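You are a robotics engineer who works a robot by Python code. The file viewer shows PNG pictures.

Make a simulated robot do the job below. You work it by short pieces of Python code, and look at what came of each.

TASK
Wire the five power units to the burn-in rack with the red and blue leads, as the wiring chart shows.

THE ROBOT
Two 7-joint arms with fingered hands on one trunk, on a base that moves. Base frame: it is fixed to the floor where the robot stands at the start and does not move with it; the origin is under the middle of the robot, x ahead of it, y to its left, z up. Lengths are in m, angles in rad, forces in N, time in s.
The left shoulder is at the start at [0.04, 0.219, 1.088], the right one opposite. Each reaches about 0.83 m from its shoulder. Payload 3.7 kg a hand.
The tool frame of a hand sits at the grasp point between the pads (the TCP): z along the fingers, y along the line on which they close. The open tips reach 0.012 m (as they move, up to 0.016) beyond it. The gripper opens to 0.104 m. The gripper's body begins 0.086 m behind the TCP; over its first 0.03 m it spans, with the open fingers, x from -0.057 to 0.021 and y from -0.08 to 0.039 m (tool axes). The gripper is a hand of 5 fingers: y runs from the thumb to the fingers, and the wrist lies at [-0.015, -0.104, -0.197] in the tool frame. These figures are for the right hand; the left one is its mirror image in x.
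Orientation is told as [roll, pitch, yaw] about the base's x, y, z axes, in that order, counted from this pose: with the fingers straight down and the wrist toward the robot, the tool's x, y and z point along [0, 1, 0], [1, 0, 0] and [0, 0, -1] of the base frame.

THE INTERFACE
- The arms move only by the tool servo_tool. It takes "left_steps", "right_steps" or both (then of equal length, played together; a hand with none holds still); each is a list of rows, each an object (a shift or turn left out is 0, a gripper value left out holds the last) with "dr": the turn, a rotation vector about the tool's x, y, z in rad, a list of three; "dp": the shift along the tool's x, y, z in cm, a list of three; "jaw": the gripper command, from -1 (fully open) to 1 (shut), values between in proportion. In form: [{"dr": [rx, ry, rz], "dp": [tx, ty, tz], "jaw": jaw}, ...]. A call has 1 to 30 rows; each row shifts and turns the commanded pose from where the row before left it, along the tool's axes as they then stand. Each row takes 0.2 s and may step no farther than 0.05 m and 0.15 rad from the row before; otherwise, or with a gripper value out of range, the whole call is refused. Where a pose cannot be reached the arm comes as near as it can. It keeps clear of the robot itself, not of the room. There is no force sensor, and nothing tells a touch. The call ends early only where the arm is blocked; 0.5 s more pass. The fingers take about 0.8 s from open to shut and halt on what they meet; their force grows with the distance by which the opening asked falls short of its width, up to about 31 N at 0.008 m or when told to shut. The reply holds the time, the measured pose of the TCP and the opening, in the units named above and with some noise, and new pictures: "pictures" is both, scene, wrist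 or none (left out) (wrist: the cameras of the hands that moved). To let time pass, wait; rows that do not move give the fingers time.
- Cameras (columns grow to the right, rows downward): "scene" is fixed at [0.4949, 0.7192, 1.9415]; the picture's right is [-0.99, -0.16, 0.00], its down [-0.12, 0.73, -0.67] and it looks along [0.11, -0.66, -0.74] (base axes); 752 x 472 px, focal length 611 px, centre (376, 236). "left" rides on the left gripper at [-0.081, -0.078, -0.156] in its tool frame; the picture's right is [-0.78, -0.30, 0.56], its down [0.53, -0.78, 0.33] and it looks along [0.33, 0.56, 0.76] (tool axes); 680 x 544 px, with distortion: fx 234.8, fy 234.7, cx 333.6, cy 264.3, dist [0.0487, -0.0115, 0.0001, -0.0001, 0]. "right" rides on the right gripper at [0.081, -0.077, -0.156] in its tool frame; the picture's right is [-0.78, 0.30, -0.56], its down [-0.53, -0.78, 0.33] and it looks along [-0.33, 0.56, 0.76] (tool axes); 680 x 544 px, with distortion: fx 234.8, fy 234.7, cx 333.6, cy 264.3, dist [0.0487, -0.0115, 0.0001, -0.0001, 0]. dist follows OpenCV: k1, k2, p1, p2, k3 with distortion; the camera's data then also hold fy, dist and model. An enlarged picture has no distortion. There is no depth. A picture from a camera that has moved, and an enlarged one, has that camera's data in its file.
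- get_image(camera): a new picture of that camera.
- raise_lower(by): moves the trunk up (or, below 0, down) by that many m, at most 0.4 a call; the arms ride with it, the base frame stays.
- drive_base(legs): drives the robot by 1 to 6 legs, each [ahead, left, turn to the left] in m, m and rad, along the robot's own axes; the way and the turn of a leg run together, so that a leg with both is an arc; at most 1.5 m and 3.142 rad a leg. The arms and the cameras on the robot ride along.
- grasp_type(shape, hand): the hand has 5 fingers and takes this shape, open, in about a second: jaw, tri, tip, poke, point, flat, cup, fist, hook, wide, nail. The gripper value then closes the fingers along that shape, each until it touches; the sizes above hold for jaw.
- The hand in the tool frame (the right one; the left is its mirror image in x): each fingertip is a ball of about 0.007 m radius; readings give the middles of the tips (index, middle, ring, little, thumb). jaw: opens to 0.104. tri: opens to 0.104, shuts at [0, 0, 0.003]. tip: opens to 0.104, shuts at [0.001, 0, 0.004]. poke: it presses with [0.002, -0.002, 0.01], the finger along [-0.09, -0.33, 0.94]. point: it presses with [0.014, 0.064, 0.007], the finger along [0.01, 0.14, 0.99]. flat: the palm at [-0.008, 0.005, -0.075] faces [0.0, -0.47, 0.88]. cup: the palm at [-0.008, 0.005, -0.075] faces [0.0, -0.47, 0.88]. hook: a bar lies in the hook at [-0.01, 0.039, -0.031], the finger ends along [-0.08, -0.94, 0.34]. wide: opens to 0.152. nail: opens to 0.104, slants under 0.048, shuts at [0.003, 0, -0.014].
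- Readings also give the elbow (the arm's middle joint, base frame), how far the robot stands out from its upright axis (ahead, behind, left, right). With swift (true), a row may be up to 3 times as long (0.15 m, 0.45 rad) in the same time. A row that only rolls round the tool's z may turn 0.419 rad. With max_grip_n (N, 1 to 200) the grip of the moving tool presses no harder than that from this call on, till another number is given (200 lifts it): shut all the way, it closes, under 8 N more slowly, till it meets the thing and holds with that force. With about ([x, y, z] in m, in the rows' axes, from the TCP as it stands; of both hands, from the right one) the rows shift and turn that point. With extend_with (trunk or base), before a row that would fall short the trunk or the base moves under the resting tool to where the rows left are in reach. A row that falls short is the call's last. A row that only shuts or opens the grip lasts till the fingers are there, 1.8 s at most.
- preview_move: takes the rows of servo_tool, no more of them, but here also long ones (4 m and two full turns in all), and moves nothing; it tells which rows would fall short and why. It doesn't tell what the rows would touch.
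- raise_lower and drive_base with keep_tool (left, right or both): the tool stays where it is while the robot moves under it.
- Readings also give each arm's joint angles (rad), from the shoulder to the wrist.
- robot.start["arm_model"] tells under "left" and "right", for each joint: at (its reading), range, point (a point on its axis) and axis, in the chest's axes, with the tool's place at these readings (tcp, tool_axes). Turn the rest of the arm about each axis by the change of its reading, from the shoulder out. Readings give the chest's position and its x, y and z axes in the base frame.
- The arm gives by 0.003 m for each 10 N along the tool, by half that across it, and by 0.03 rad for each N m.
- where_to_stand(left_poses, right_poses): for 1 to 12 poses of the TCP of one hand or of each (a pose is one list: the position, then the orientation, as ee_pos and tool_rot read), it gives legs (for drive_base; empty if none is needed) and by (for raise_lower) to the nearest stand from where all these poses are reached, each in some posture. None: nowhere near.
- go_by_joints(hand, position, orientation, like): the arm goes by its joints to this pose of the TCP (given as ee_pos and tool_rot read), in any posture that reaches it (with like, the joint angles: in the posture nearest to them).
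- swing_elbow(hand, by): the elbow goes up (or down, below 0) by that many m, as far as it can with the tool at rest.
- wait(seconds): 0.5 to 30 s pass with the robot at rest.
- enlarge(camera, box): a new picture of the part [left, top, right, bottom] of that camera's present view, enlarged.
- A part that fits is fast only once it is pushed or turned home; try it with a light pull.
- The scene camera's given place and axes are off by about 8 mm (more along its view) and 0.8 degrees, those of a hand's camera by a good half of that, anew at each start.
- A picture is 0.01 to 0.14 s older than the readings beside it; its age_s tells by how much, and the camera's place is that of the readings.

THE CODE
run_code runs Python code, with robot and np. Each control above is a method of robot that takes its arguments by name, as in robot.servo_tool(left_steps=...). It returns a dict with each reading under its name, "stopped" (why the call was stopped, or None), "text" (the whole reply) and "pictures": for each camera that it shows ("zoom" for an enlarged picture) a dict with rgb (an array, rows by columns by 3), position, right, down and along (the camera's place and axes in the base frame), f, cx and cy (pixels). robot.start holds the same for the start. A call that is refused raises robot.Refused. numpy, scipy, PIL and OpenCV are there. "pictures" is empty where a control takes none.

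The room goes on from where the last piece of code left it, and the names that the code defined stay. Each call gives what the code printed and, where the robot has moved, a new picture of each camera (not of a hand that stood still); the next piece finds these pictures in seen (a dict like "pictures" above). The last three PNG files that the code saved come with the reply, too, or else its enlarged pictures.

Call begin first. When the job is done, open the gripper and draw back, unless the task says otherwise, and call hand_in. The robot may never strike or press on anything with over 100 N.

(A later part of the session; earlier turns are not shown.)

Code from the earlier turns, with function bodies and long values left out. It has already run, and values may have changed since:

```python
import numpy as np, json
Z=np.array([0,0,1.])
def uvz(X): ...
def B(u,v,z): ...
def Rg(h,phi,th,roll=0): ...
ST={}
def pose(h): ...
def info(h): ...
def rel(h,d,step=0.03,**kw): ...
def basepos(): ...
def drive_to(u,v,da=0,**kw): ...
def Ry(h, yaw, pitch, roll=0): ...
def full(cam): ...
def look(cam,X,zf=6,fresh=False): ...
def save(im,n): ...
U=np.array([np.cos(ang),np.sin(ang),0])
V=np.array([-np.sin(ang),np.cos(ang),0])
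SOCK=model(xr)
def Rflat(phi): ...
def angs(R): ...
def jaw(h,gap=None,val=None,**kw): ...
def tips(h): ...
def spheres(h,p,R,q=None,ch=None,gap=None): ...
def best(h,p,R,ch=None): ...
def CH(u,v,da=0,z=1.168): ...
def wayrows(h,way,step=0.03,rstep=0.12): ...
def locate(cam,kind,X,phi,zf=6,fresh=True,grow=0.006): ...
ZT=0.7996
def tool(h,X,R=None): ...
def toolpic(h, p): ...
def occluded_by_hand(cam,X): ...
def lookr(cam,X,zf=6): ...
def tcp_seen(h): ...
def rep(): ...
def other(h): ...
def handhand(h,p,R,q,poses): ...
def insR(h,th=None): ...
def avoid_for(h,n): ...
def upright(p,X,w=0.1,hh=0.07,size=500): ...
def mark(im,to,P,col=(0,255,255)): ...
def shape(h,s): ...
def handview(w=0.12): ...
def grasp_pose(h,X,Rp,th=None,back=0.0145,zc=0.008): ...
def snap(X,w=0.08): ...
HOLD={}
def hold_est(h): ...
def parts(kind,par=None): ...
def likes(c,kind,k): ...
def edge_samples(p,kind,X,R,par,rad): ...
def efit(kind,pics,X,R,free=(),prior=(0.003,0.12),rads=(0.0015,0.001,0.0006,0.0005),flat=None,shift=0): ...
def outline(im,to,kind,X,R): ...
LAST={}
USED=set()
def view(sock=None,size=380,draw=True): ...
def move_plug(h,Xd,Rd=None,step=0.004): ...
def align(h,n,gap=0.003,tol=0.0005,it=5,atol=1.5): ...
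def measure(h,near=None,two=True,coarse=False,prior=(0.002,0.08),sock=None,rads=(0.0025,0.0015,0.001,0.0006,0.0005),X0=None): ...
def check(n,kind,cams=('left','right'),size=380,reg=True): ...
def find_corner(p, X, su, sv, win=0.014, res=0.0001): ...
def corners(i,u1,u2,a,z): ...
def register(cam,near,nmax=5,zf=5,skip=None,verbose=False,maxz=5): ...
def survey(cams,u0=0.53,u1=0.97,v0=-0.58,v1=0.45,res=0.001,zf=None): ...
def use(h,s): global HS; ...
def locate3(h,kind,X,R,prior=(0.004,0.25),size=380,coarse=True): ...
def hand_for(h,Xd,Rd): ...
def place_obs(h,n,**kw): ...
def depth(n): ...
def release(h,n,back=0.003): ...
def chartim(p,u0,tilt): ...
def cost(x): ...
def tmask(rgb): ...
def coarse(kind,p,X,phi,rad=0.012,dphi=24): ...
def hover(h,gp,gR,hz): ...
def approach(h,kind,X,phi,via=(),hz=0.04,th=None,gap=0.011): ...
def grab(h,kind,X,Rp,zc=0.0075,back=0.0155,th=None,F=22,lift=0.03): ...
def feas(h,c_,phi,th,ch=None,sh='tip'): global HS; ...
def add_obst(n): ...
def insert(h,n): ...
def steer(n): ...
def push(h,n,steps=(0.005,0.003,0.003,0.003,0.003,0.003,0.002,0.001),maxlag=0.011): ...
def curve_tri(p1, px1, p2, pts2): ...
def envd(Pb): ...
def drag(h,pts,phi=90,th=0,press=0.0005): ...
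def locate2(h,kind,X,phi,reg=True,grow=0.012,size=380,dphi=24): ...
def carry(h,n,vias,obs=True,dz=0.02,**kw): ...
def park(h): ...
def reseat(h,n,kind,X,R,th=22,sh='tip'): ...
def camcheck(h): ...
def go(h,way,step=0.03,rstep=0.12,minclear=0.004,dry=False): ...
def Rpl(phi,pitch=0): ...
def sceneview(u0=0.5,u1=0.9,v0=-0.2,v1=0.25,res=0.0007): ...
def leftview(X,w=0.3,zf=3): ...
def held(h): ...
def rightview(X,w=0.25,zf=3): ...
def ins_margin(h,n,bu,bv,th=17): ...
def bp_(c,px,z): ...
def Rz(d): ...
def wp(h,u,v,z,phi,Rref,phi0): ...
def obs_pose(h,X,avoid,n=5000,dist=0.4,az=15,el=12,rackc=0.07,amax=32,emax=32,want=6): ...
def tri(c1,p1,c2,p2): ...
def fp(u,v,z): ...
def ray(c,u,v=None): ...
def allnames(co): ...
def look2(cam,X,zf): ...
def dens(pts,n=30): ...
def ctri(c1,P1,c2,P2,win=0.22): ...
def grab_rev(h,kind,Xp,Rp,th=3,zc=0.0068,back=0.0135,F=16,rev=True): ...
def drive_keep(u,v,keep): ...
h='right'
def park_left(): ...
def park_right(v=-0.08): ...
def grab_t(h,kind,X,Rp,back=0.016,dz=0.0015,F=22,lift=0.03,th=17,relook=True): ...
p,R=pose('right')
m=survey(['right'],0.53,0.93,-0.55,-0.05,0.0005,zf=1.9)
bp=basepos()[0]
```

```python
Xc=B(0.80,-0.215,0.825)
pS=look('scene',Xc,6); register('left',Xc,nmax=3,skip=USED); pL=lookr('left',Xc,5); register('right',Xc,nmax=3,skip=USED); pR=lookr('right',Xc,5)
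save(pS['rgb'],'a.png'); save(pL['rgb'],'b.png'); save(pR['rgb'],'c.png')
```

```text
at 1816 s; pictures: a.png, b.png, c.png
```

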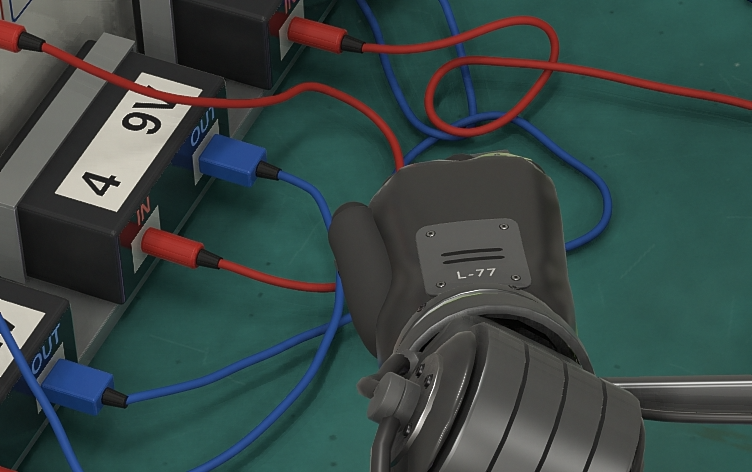

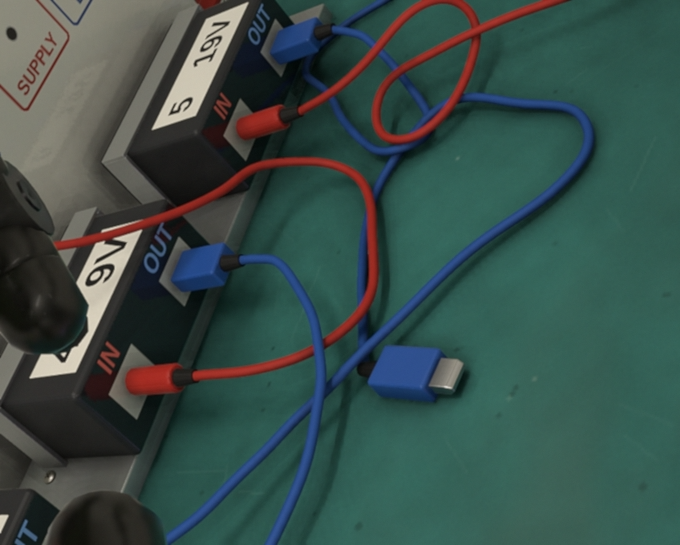

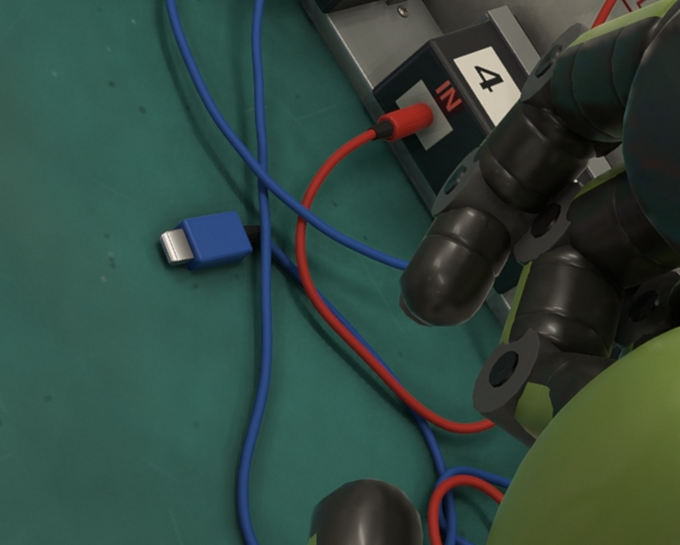

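```python
print('RD'); _=ctri(pL,[(195,376),(270,366),(330,340),(366,305),(374,260),(370,200),(345,167)],pR,[(375,135),(335,160),(308,200),(300,250),(312,295),(355,345),(410,402),(445,425),(490,424)],win=0.3)
print('BC'); _=ctri(pL,[(300,290),(320,350),(318,410),(300,480),(275,540)],pR,[(402,265),(350,240),(300,208),(250,165),(205,100),(170,0)],win=0.4)
print('BD1'); _=ctri(pL,[(175,538),(250,468),(330,388),(390,330),(460,260),(540,200)],pR,[(258,0),(257,80),(262,170),(266,260),(265,370),(245,470),(248,540)],win=0.3)
```

```text
RD
[ 0.856 -0.17   0.828] 0.0
[ 0.824 -0.177  0.821] 0.1
[ 0.806 -0.193  0.813] 0.1
[ 0.803 -0.217  0.803] 0.0
[ 0.798 -0.233  0.812] 0.0
[ 0.814 -0.273  0.808] 0.0
[ 0.83  -0.292  0.814] 0.1
BC
[ 0.818 -0.21   0.826] 0.1
[ 0.8   -0.18   0.823] 0.0
[ 0.801 -0.16   0.813] 0.0
[ 0.793 -0.126  0.819] 0.1
[ 0.811 -0.112  0.802] 0.0
BD1
[ 0.841 -0.102  0.821] 0.1
[ 0.821 -0.134  0.816] 0.1
[ 0.801 -0.171  0.81 ] 0.0
[ 0.785 -0.2    0.805] 0.1
[ 0.762 -0.231  0.805] 0.0
[ 0.734 -0.257  0.803] 0.1
at 1816 s; pictures: none, as the robot has not moved
```

```python
go('left',[(B(0.66,0.10,1.02),Ry('left',-60,25))])
use(h,'tip'); jaw(h,0.026)
X=B(0.7605,-0.178,ZT+0.005); gp,gR=grasp_pose(h,X,Rflat(168),3,back=0.012); hv=hover(h,gp,gR,0.045)
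way=[(B(0.66,-0.22,0.97),Rg(h,140,5)),(hv+0.05*Z,gR),(hv,gR)]
go(h,way,dry=True); go(h,way)
print(tips(h))
Xp,Rp,a=locate2(h,'b',X,168); save(a,'a.png')
full('left'); save(look('left',B(0.78,-0.18,0.83),5)['rgb'],'b.png')
```

```text
left uvz [0.66   0.101  1.0189] q [ 1.27  0.92 -1.28  2.15  1.23 -0.64  0.24] m 0.36 elb [0.46 0.53 1.11] gap 0.0234
(0.013, 14, 'wall') 0.39 0.0002 [ 1.1   0.84 -1.15  1.21  1.87 -1.25 -1.15] every row is in reach
right uvz [ 0.7517 -0.1971  0.8538] q [ 1.07  0.83 -1.1   1.21  1.84 -1.27 -1.14] m 0.74 elb [ 0.46 -0.37  1.07] gap 0.0237
[[ 0.0004  0.0196  0.0034]
 [-0.0092 -0.0042 -0.0472]
 [-0.0249 -0.0068 -0.0549]
 [-0.0363 -0.0076 -0.0613]
 [-0.0002 -0.0208  0.0029]]
located [ 0.7588 -0.1768  0.8046] 169.3 [[124, 14, 16]] 0.81 dz 0.2 [170.    1.4  -0.2]
at 1822 s; pictures: scene, right, left, a.png, b.png
```

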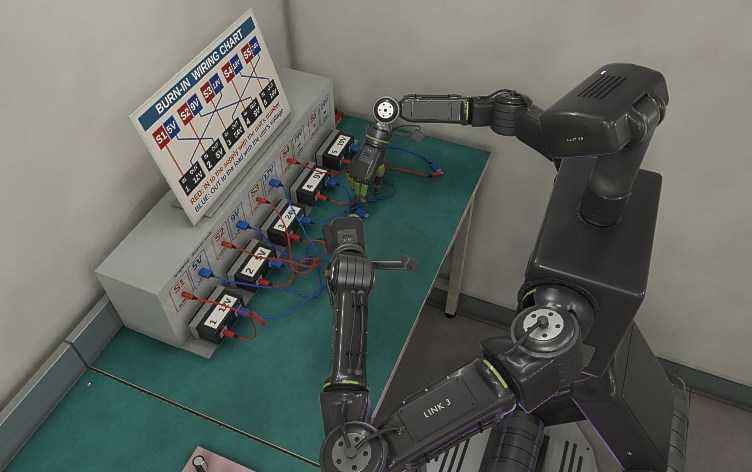

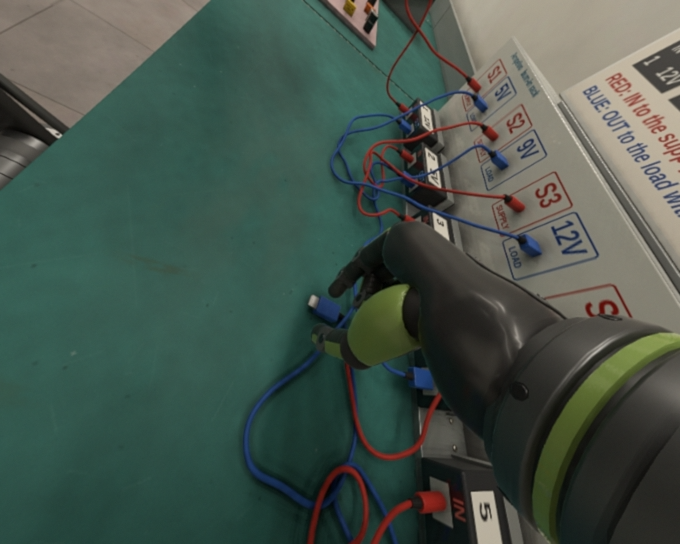

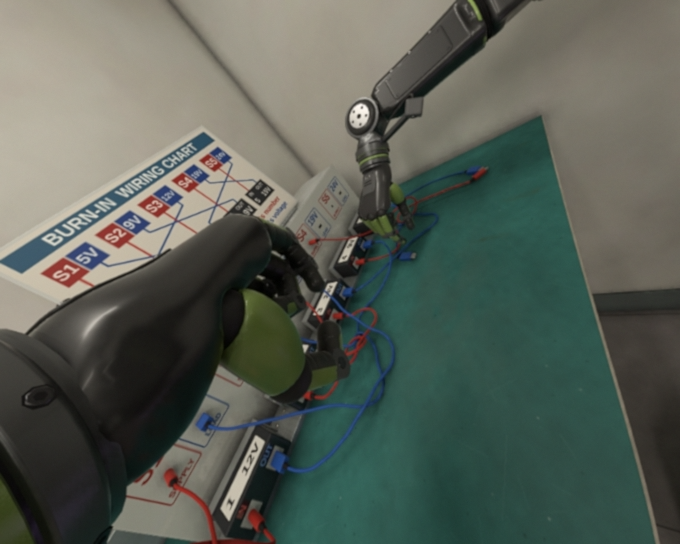

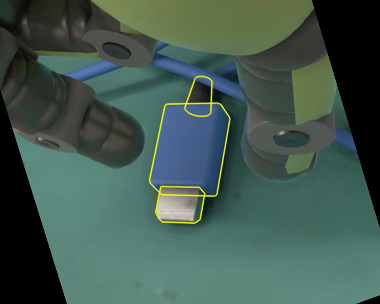

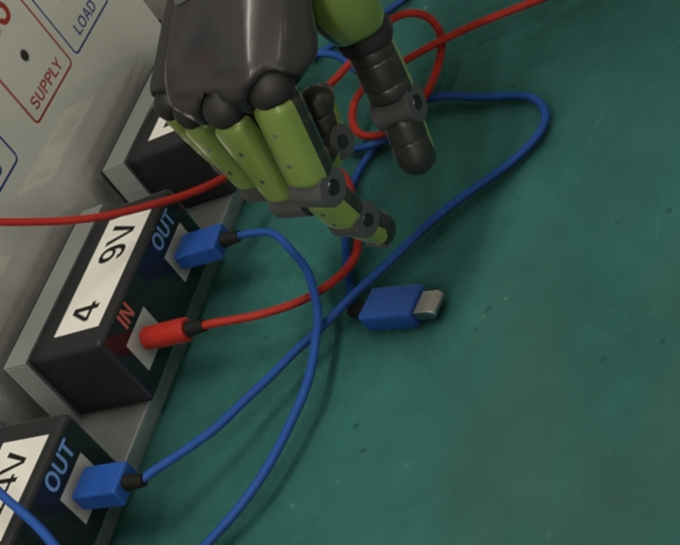

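```python
grab_rev(h,'b',Xp,Rp,th=3,zc=0.0072,back=0.0115,F=16,rev=False)
X_,R_=held(h); print(uvz(X_),angs(R_))
if ST['right_finger_gap']>0.011:
    way=[hand_for(h,B(u,v,z),Rpl(ph,0)) for u,v,z,ph in [(0.735,-0.172,0.82,165),(0.70,-0.17,0.828,160),(0.665,-0.17,0.835,155)]]
    go(h,way,step=0.006,minclear=-1)
full('left'); save(look('left',B(0.76,-0.26,0.82),4)['rgb'],'b.png')
save(look('scene',B(0.77,-0.27,0.82),4.5)['rgb'],'a.png')
```

```text
right uvz [ 0.7706 -0.1793  0.8247] q [ 1.09  0.72 -1.15  1.04  1.84 -1.25 -1.23] m 0.76 elb [ 0.49 -0.35  1.06] gap 0.0237
right uvz [ 0.7753 -0.1812  0.8132] q [ 1.08  0.68 -1.15  0.98  1.84 -1.25 -1.28] m 0.76 elb [ 0.49 -0.34  1.06] gap 0.0238
gaps 0.0116 0.0113
[ 0.7622 -0.1766  0.8161] [169.4   0.2   0.1]
right uvz [ 0.6759 -0.1761  0.8435] q [ 0.95  1.09 -1.17  1.71  1.72 -0.95 -0.71] m 0.80 elb [ 0.4  -0.43  1.08] gap 0.0112
at 1832 s; pictures: scene, right, b.png, a.png
```

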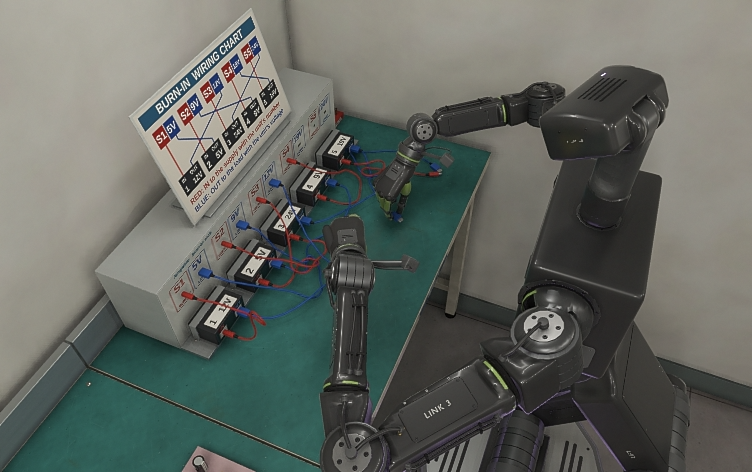

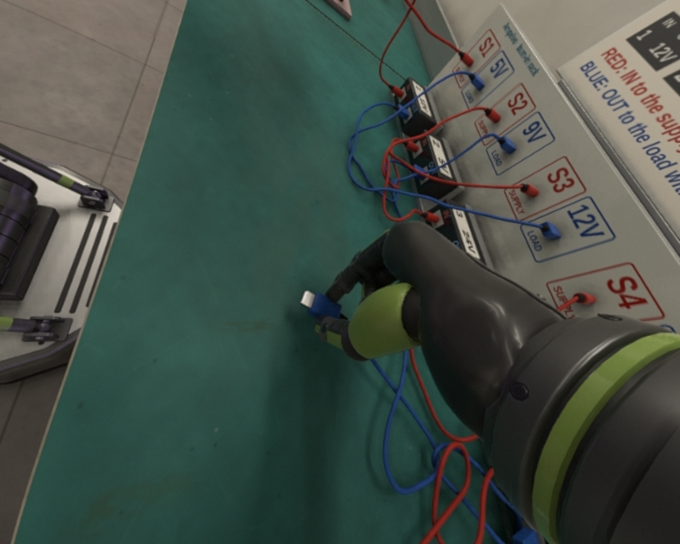

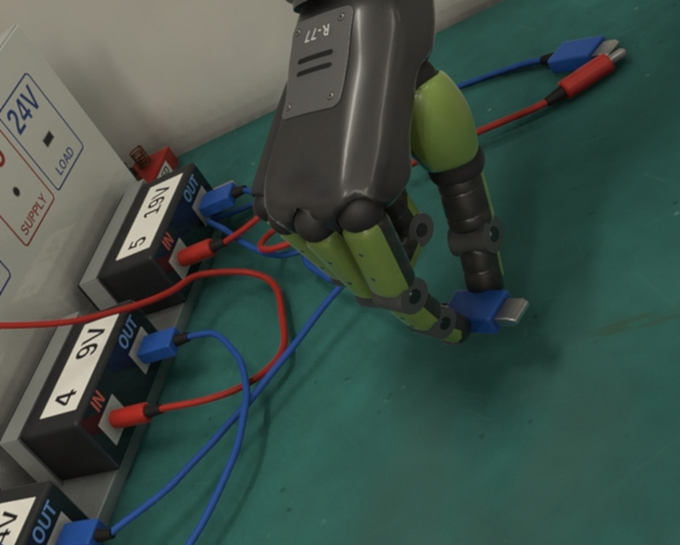

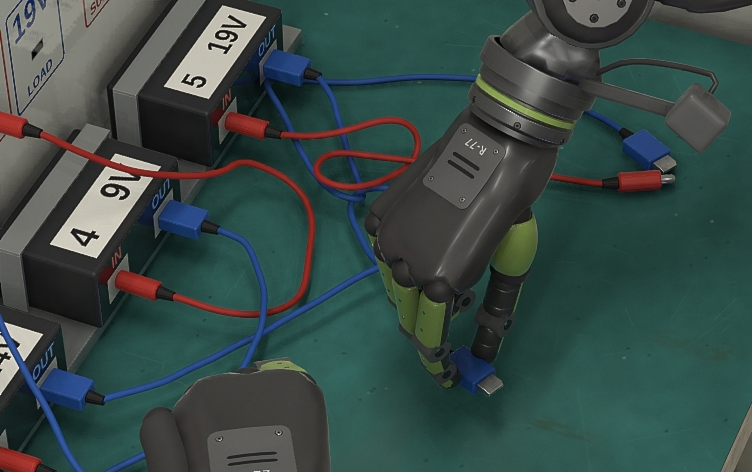

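```python
drive_keep(0.21,0.13,'right')
way=[hand_for(h,B(u,v,z),Rpl(ph,0)) for u,v,z,ph in [(0.665,-0.18,0.88,145),(0.675,-0.19,0.94,130),(0.69,-0.20,0.99,120)]]
go(h,way,dry=True); go(h,way,step=0.008)
full('left'); save(look('left',B(0.77,-0.27,0.86),4)['rgb'],'b.png')
save(look('scene',B(0.77,-0.27,0.86),4.5)['rgb'],'a.png')
```

```text
base (array([0.2098, 0.135 ]), np.float64(0.005385792929299527)) None
(0.059, 4, 'table') 0.75 0.0001 [ 1.18  1.31 -1.02  1.77  1.62 -1.12 -0.1 ] every row is in reach
right uvz [ 0.6959 -0.2123  0.9996] q [ 1.16  1.31 -0.98  1.77  1.61 -1.14 -0.09] m 0.74 elb [ 0.35 -0.39  1.14] gap 0.0112
at 1839 s; pictures: scene, right, left, b.png, a.png
```

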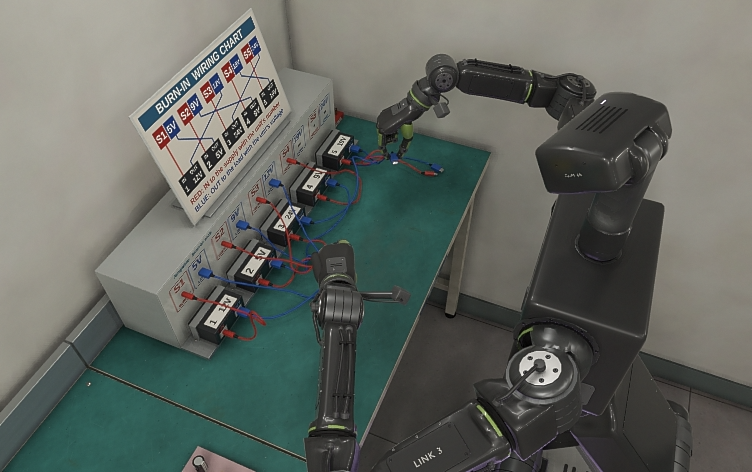

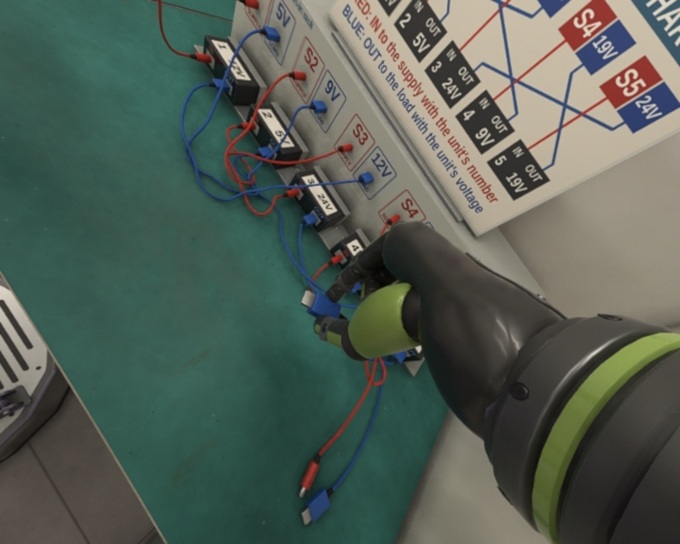

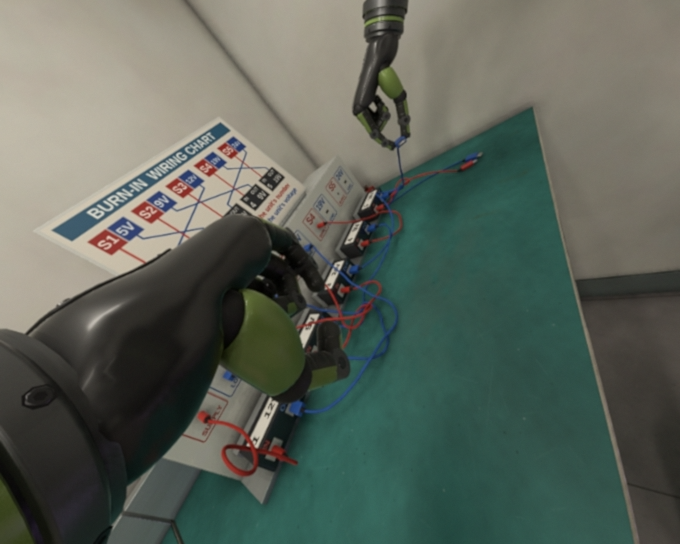

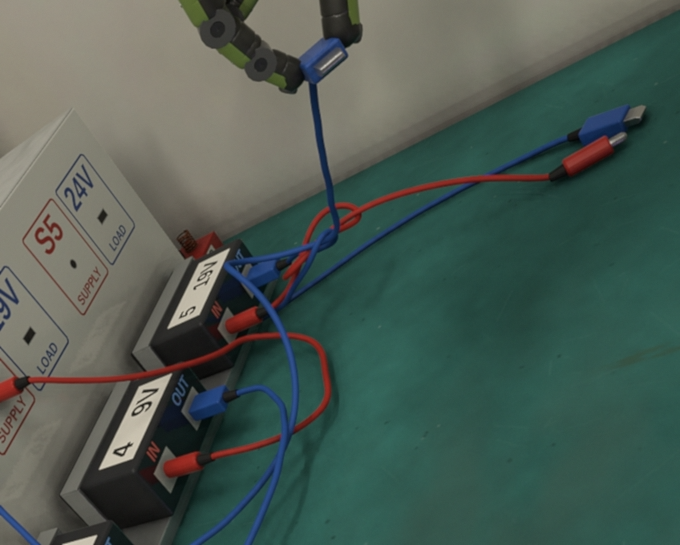

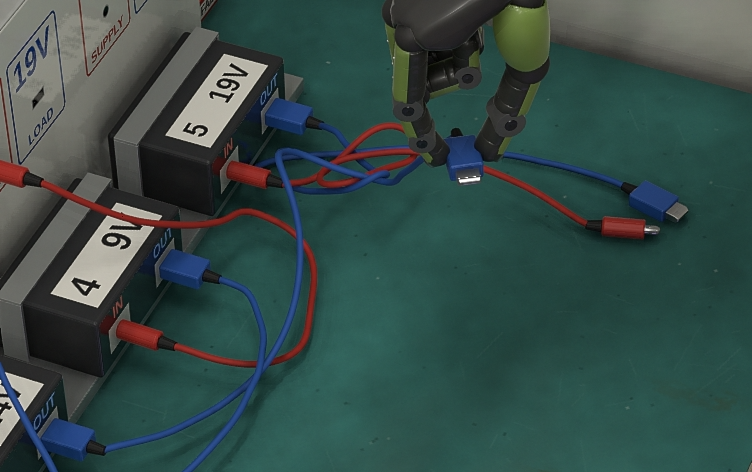

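```python
go('left',[(B(0.62,0.0,0.95),Ry('left',-62,35))])
Xc=B(0.80,-0.31,0.85)
full('left'); save(look('left',Xc,6)['rgb'],'b.png')
save(look('scene',Xc,6)['rgb'],'a.png')
```

```text
left uvz [ 0.6205 -0.0001  0.9511] q [ 0.9   0.41 -1.25  2.04  0.44 -0.68  0.58] m 0.47 elb [0.49 0.46 0.99] gap 0.0234
at 1842 s; pictures: scene, left, b.png, a.png
```

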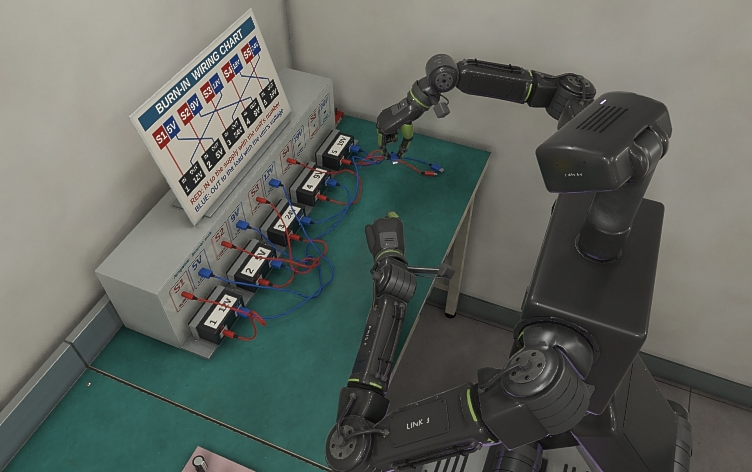

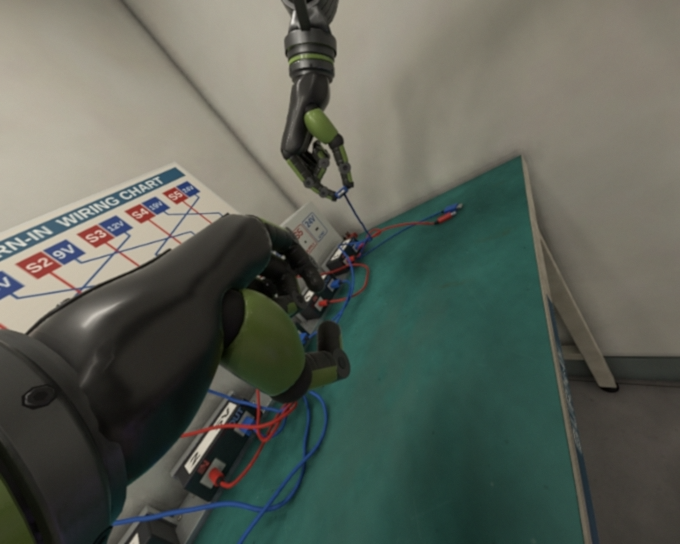

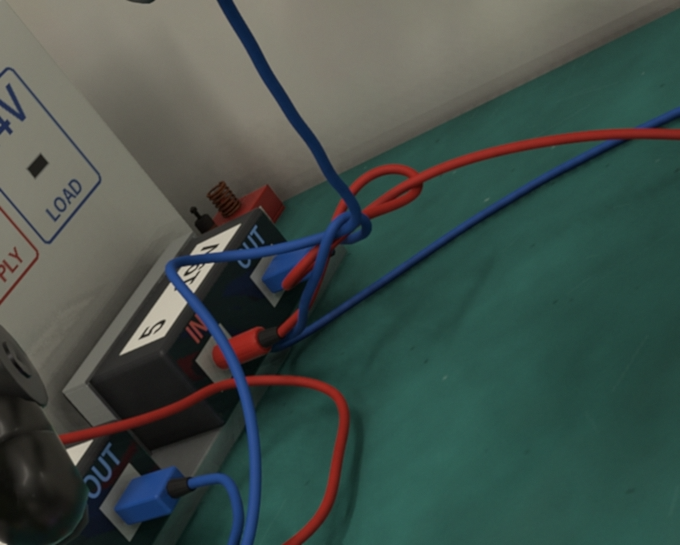

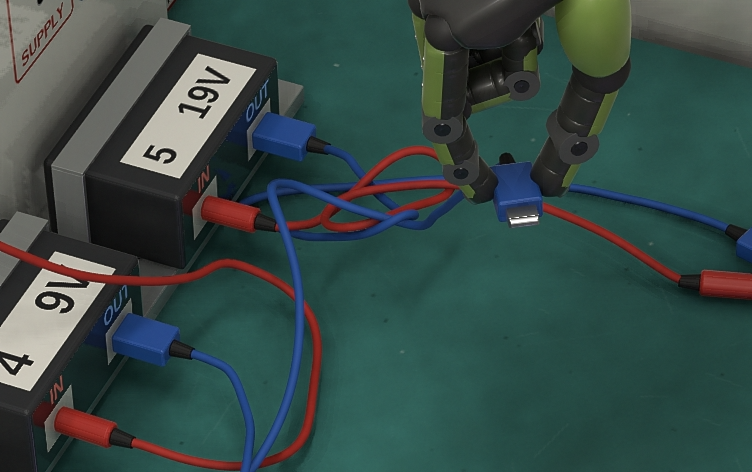

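```python
go('left',[(B(0.62,0.12,1.0),Ry('left',-60,30))])
measure(h); X_,R_=held(h); print(angs(R_))
way=[hand_for(h,B(u,v,z),Rpl(ph,0)) for u,v,z,ph in [(0.65,-0.19,0.94,128),(0.625,-0.18,0.87,135),(0.615,-0.175,0.825,138)]]
go(h,way,dry=True); go(h,way,step=0.01)
full('left'); save(look('left',B(0.74,-0.27,0.83),4)['rgb'],'b.png')
save(look('scene',B(0.75,-0.27,0.83),4.5)['rgb'],'a.png')
```

```text
left uvz [0.619  0.1188 1.0003] q [ 1.1   0.81 -1.23  2.25  0.86 -0.66  0.49] m 0.26 elb [0.46 0.57 1.07] gap 0.0234
plug [ 0.688  -0.1984  0.994 ] [121.6   6.9   1.5] [[56, 27, 14], [84, 0, 0]] tool [14.2 -0.1  5.9] gap 0.0112
[121.3   6.9   1.4]
(0.034, 4, 'table') 0.52 0.0001 [ 0.8   1.42 -1.2   1.95  1.5  -0.59 -0.4 ] every row is in reach
right uvz [ 0.6249 -0.1866  0.8321] q [ 0.77  1.42 -1.17  1.96  1.49 -0.6  -0.39] m 0.56 elb [ 0.31 -0.4   1.12] gap 0.0119
at 1850 s; pictures: scene, right, left, b.png, a.png
```

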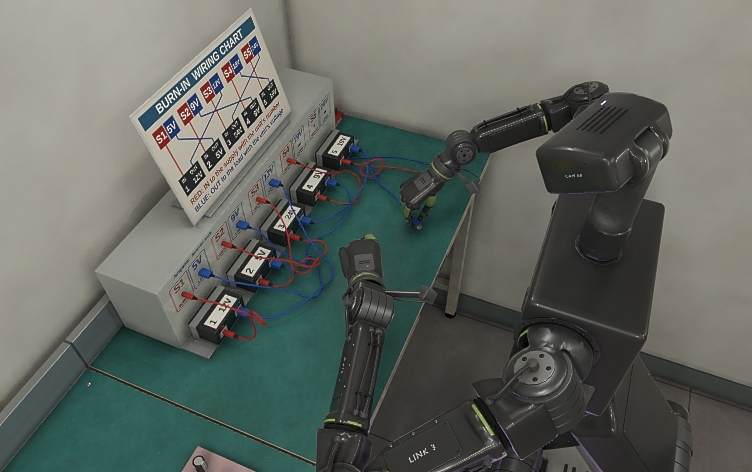

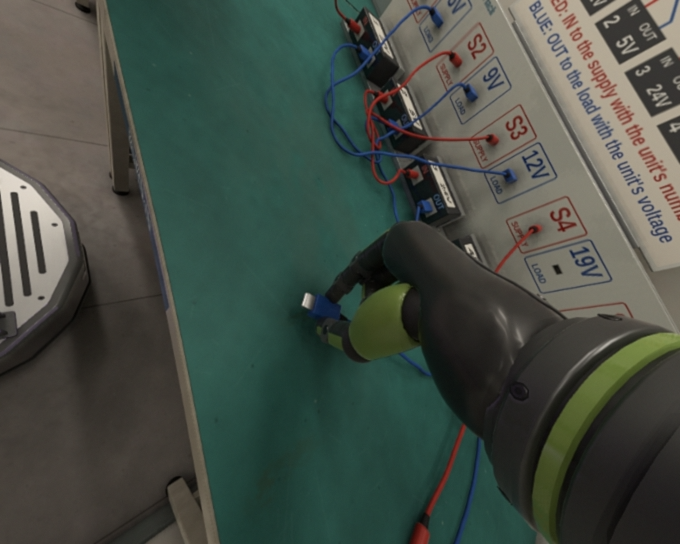

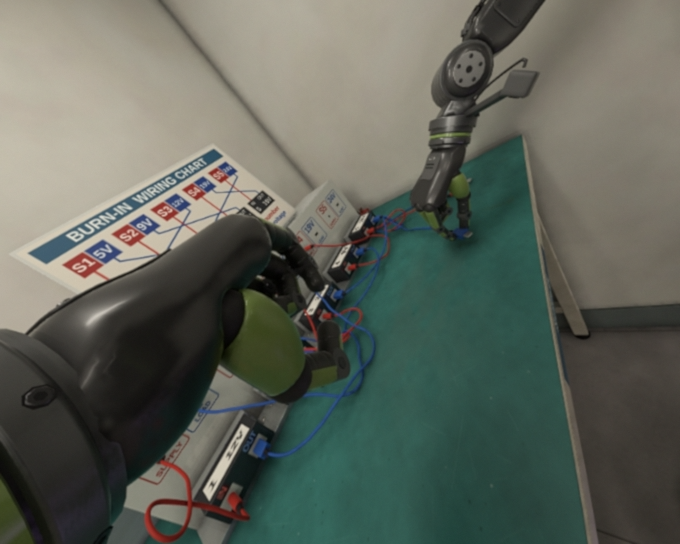

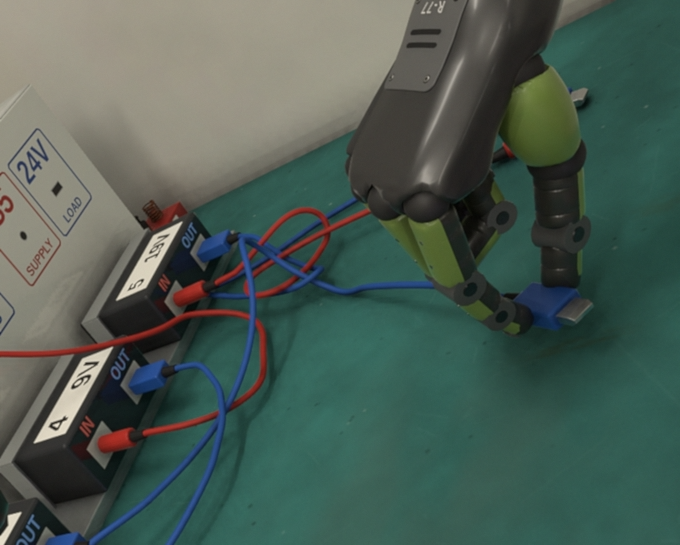

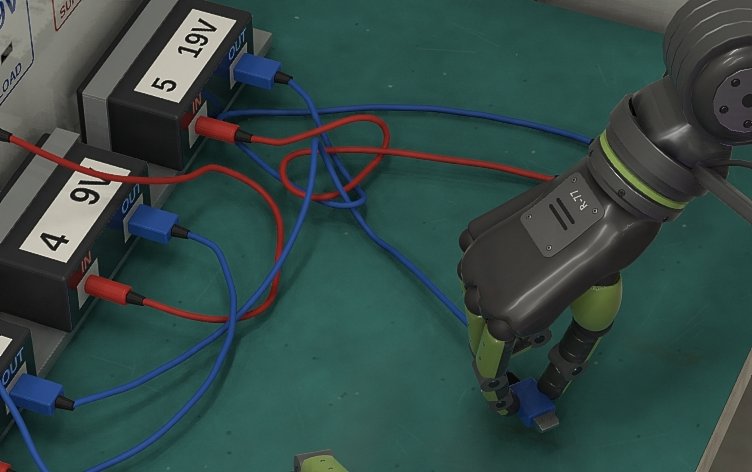

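```python
measure(h); X_,R_=held(h); print(uvz(X_),angs(R_))
go(h,[hand_for(h,B(0.625,-0.185,0.8085),Rpl(138,0))],step=0.005,minclear=-1)
jaw(h,0.028); HOLD.pop(h); rel(h,[0,0,0.03],step=0.008); rel(h,[0,0,0.06],step=0.02)
use(h,'nail'); jaw(h,0.029)
X=B(0.625,-0.185,ZT+0.005); gp,gR=grasp_pose(h,X,Rflat(138),17); hv=hover(h,gp,gR,0.035)
go(h,[(hv+0.03*Z,gR),(hv,gR)])
Xp,Rp,a=locate2(h,'b',X,138)
register('left',Xp,nmax=3,skip=USED)
pics=[lookr(h,Xp-0.012*Rp[:,0]),lookr('left',Xp-0.012*Rp[:,0])]
X2,R2,ql=efit('b',pics,Xp,Rp,prior=(0.003,0.1),rads=(0.0025,0.0015,0.001,0.0006,0.0005)); print(uvz(X2),angs(R2),ql)
LAST.update(kind='b',X=X2,R=R2,pics=pics); save(np.hstack([view(),view(draw=False)]),'a.png')
```

```text
right reg ['L4'] [0.02] [-0.1  1.4 -1.8] [ 0.4 -1.6 -0.3]
plug [ 0.6129 -0.1771  0.8242] [142.9  -1.   -4.4] [[54, 7, 13], [66, 23, 11]] tool [14.2 -2.6  5.3] gap 0.0119
[ 0.6132 -0.179   0.8258] [142.8  -1.   -4.5]
right uvz [ 0.637  -0.1924  0.8152] q [ 0.84  1.34 -1.23  1.89  1.36 -0.68 -0.22] m 0.62 elb [ 0.33 -0.39  1.11] gap 0.0116
right uvz [ 0.6195 -0.2009  0.8273] q [ 0.79  1.31 -1.13  1.61  2.07 -0.92 -0.78] m 0.80 elb [ 0.33 -0.39  1.11] gap 0.0294
located [ 0.6249 -0.1824  0.8046] 138.2 [[129, 18, 30]] 0.87 dz -0.2 [138.1  -0.2   0.3]
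[ 0.6248 -0.1825  0.805 ] [138.3   0.6   0.8] [[126, 15, 38], [110, 18, 23]]
at 1859 s; pictures: scene, right, a.png
```

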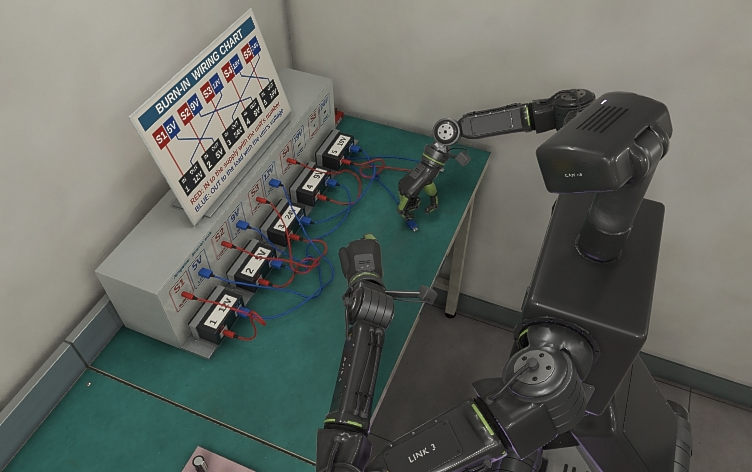

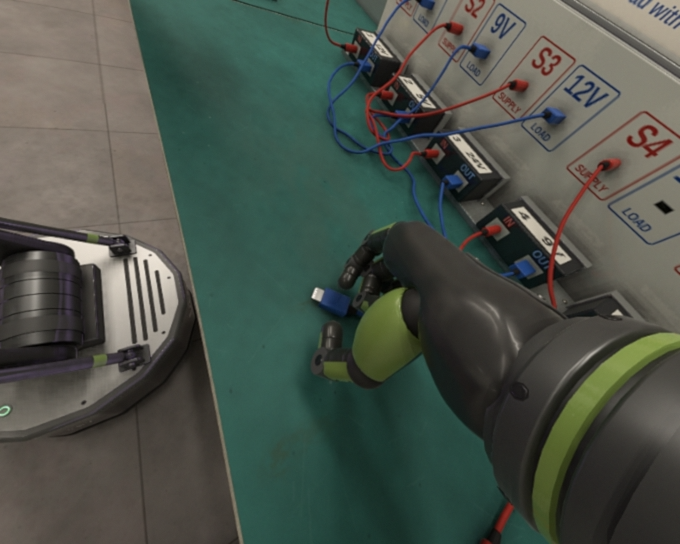

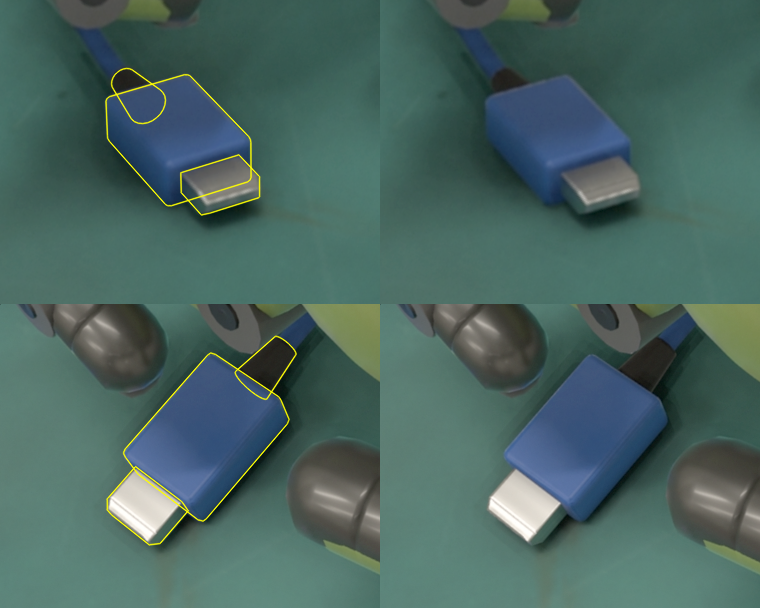

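```python
a=grab(h,'b',Xp,Rp,zc=0.0068,back=0.016,F=22); measure(h); save(np.hstack([view(),view(draw=False)]),'a.png')
print(angs(hand_for(h,SOCK['L5'],Rflat(0))[1]))
bp=basepos()[0]
for b in [(0.27,0.10),(0.28,0.05),(0.27,0.0),(0.28,-0.03),(0.27,-0.07),(0.25,-0.05)]:
    out=[]; d=B(b[0]-bp[0],b[1]-bp[1],0)
    for du in (-0.08,-0.03,0):
        p,R=hand_for(h,SOCK['L5']+du*U-d,Rflat(0)); m,q=best(h,p,R)
        if q is None: out.append(None); continue
        P,r=spheres(h,p,R,q,gap=0.012); dd=envd(P+d)-r[:,None]; out.append((round(float(m),2),round(float(dd[:,4].min()),3)))
    print(b,out)
```

```text
located [ 0.6247 -0.1828  0.8046] 138.3 [[109, 12, 27]] 0.87 dz -1.1 [137.9  -0.9   1.8]
grab z 0.793 want 0.7914 gap 0.0143 0.0122
plug [ 0.6235 -0.1833  0.8317] [139.5  -0.9   5.1] [[81, 17, 44]] tool [16.9 -1.3 -5.5] gap 0.0122
plug [ 0.6224 -0.1839  0.8337] [140.5   0.9  -0.3] [[84, 10, 44], [72, 10, 20]] tool [17.8 -2.3 -7.3] gap 0.0122
[  -2.4   15.8 -179.8]
(0.27, 0.1) [(0.54, 0.112), (0.53, 0.112), (0.2, 0.112)]
(0.28, 0.05) [(0.42, 0.085), (0.52, 0.112), (0.45, 0.112)]
(0.27, 0.0) [(0.41, 0.077), (0.45, 0.101), (0.43, 0.112)]
(0.28, -0.03) [(0.42, 0.054), (0.44, 0.09), (0.46, 0.112)]
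(0.27, -0.07) [(0.43, 0.042), (0.46, 0.08), (0.45, 0.112)]
(0.25, -0.05) [(0.44, 0.065), (0.47, 0.109), (0.22, 0.112)]
at 1866 s; pictures: scene, right, a.png
```

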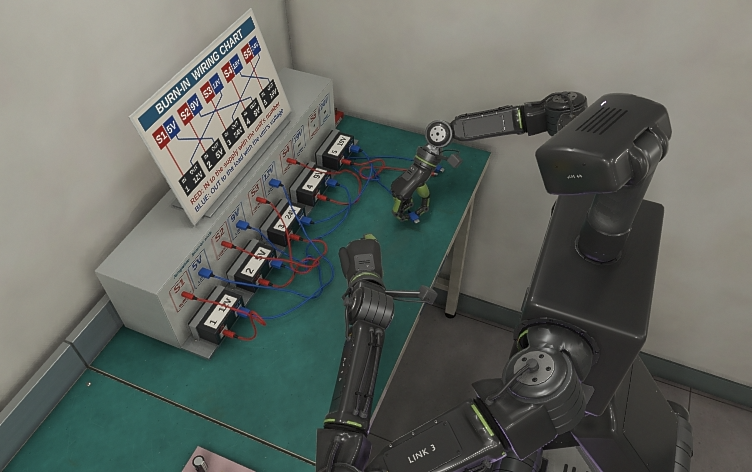

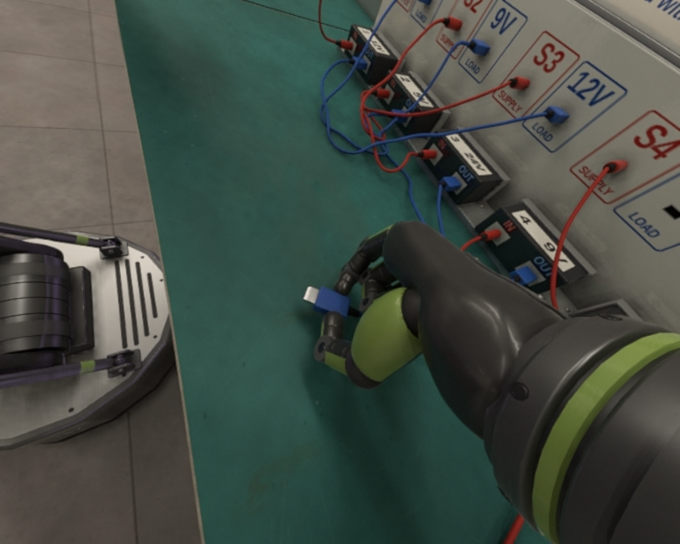

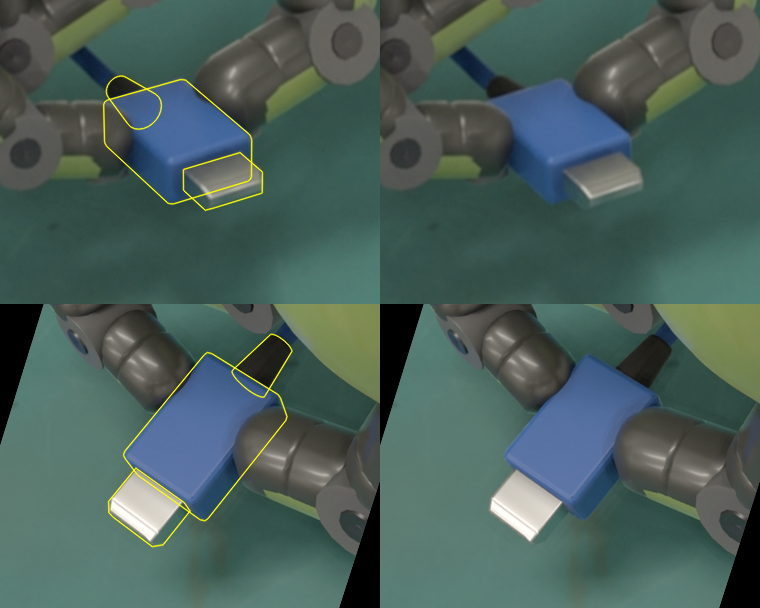

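```python
def wp(h,L):   # boot-end positions
    return [hand_for(h,B(u,v,z)+0.04*Rflat(ph)[:,0],Rflat(ph)) for u,v,z,ph in L]
way=wp(h,[(0.66,-0.23,0.90,125),(0.68,-0.30,0.95,95),(0.72,-0.365,0.97,62)])
go(h,way,dry=True); go(h,way,step=0.01)
full('left'); save(look('left',B(0.78,-0.31,0.86),4.5)['rgb'],'b.png')
save(look('scene',B(0.78,-0.30,0.86),4.5)['rgb'],'a.png')
```

```text
(0.049, 4, 'table') 0.76 0.0002 [ 1.12  1.41 -1.12  1.64  1.19 -0.95  0.94] every row is in reach
right uvz [ 0.7343 -0.344   0.9588] q [ 1.08  1.41 -1.08  1.65  1.18 -0.96  0.95] m 0.87 elb [ 0.32 -0.39  1.15] gap 0.0122
at 1871 s; pictures: scene, right, b.png, a.png
```

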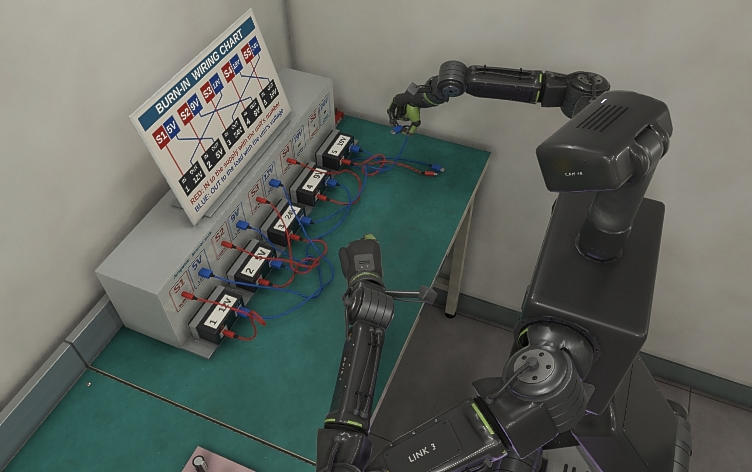

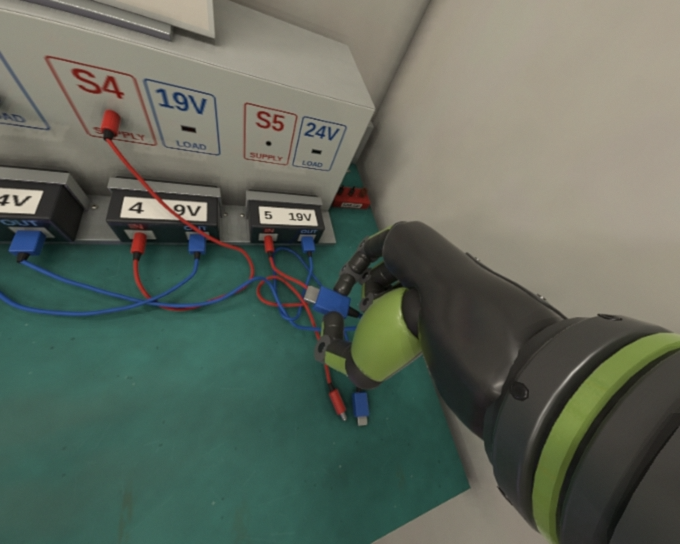

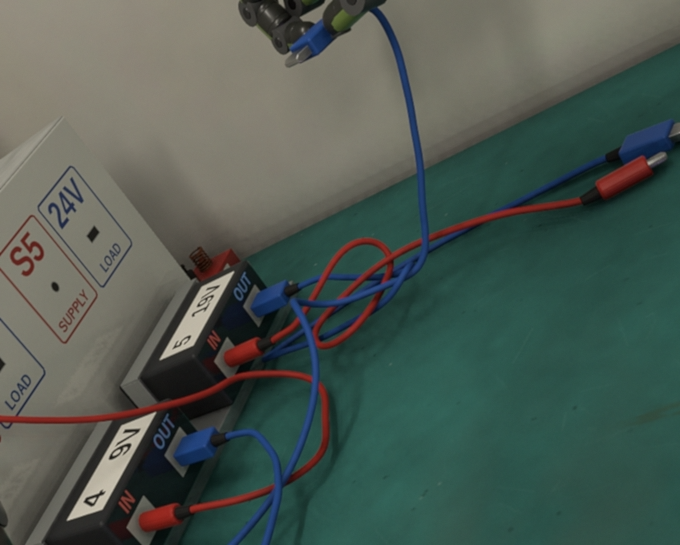

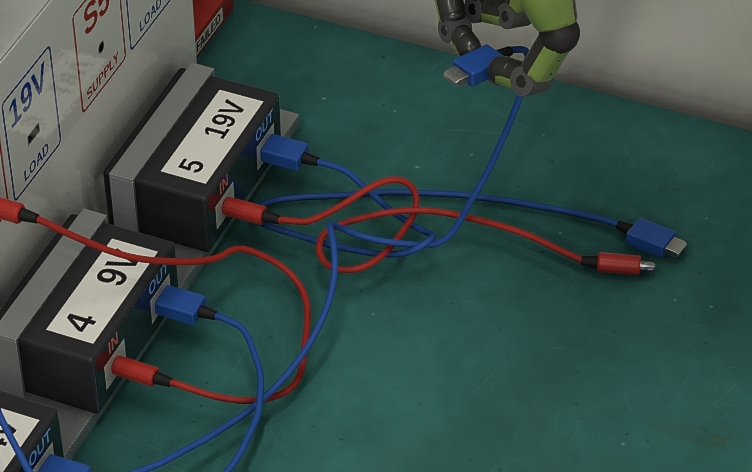

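```python
way=wp(h,[(0.77,-0.385,0.97,38),(0.81,-0.39,0.96,22)])
go(h,way,dry=True); go(h,way,step=0.01)
drive_keep(0.272,0.085,'right'); info(h)
full('left'); save(look('left',B(0.80,-0.31,0.86),4.5)['rgb'],'b.png')
save(look('scene',B(0.80,-0.30,0.86),4.5)['rgb'],'a.png')
```

```text
(0.092, 14, 'wall') 0.69 0.0001 [ 1.23  0.96 -1.11  1.17  0.72 -1.31  1.53] every row is in reach
right uvz [ 0.8334 -0.3802  0.9476] q [ 1.26  0.97 -1.14  1.18  0.74 -1.32  1.54] m 0.69 elb [ 0.44 -0.34  1.12] gap 0.0119
base (array([0.2703, 0.0853]), np.float64(0.008385792929299501)) None
right uvz [ 0.8331 -0.3798  0.9473] q [ 1.16  1.12 -1.12  1.6   0.74 -1.48  1.76] m 0.53 elb [ 0.46 -0.41  1.11] gap 0.0119
at 1877 s; pictures: scene, right, left, b.png, a.png
```

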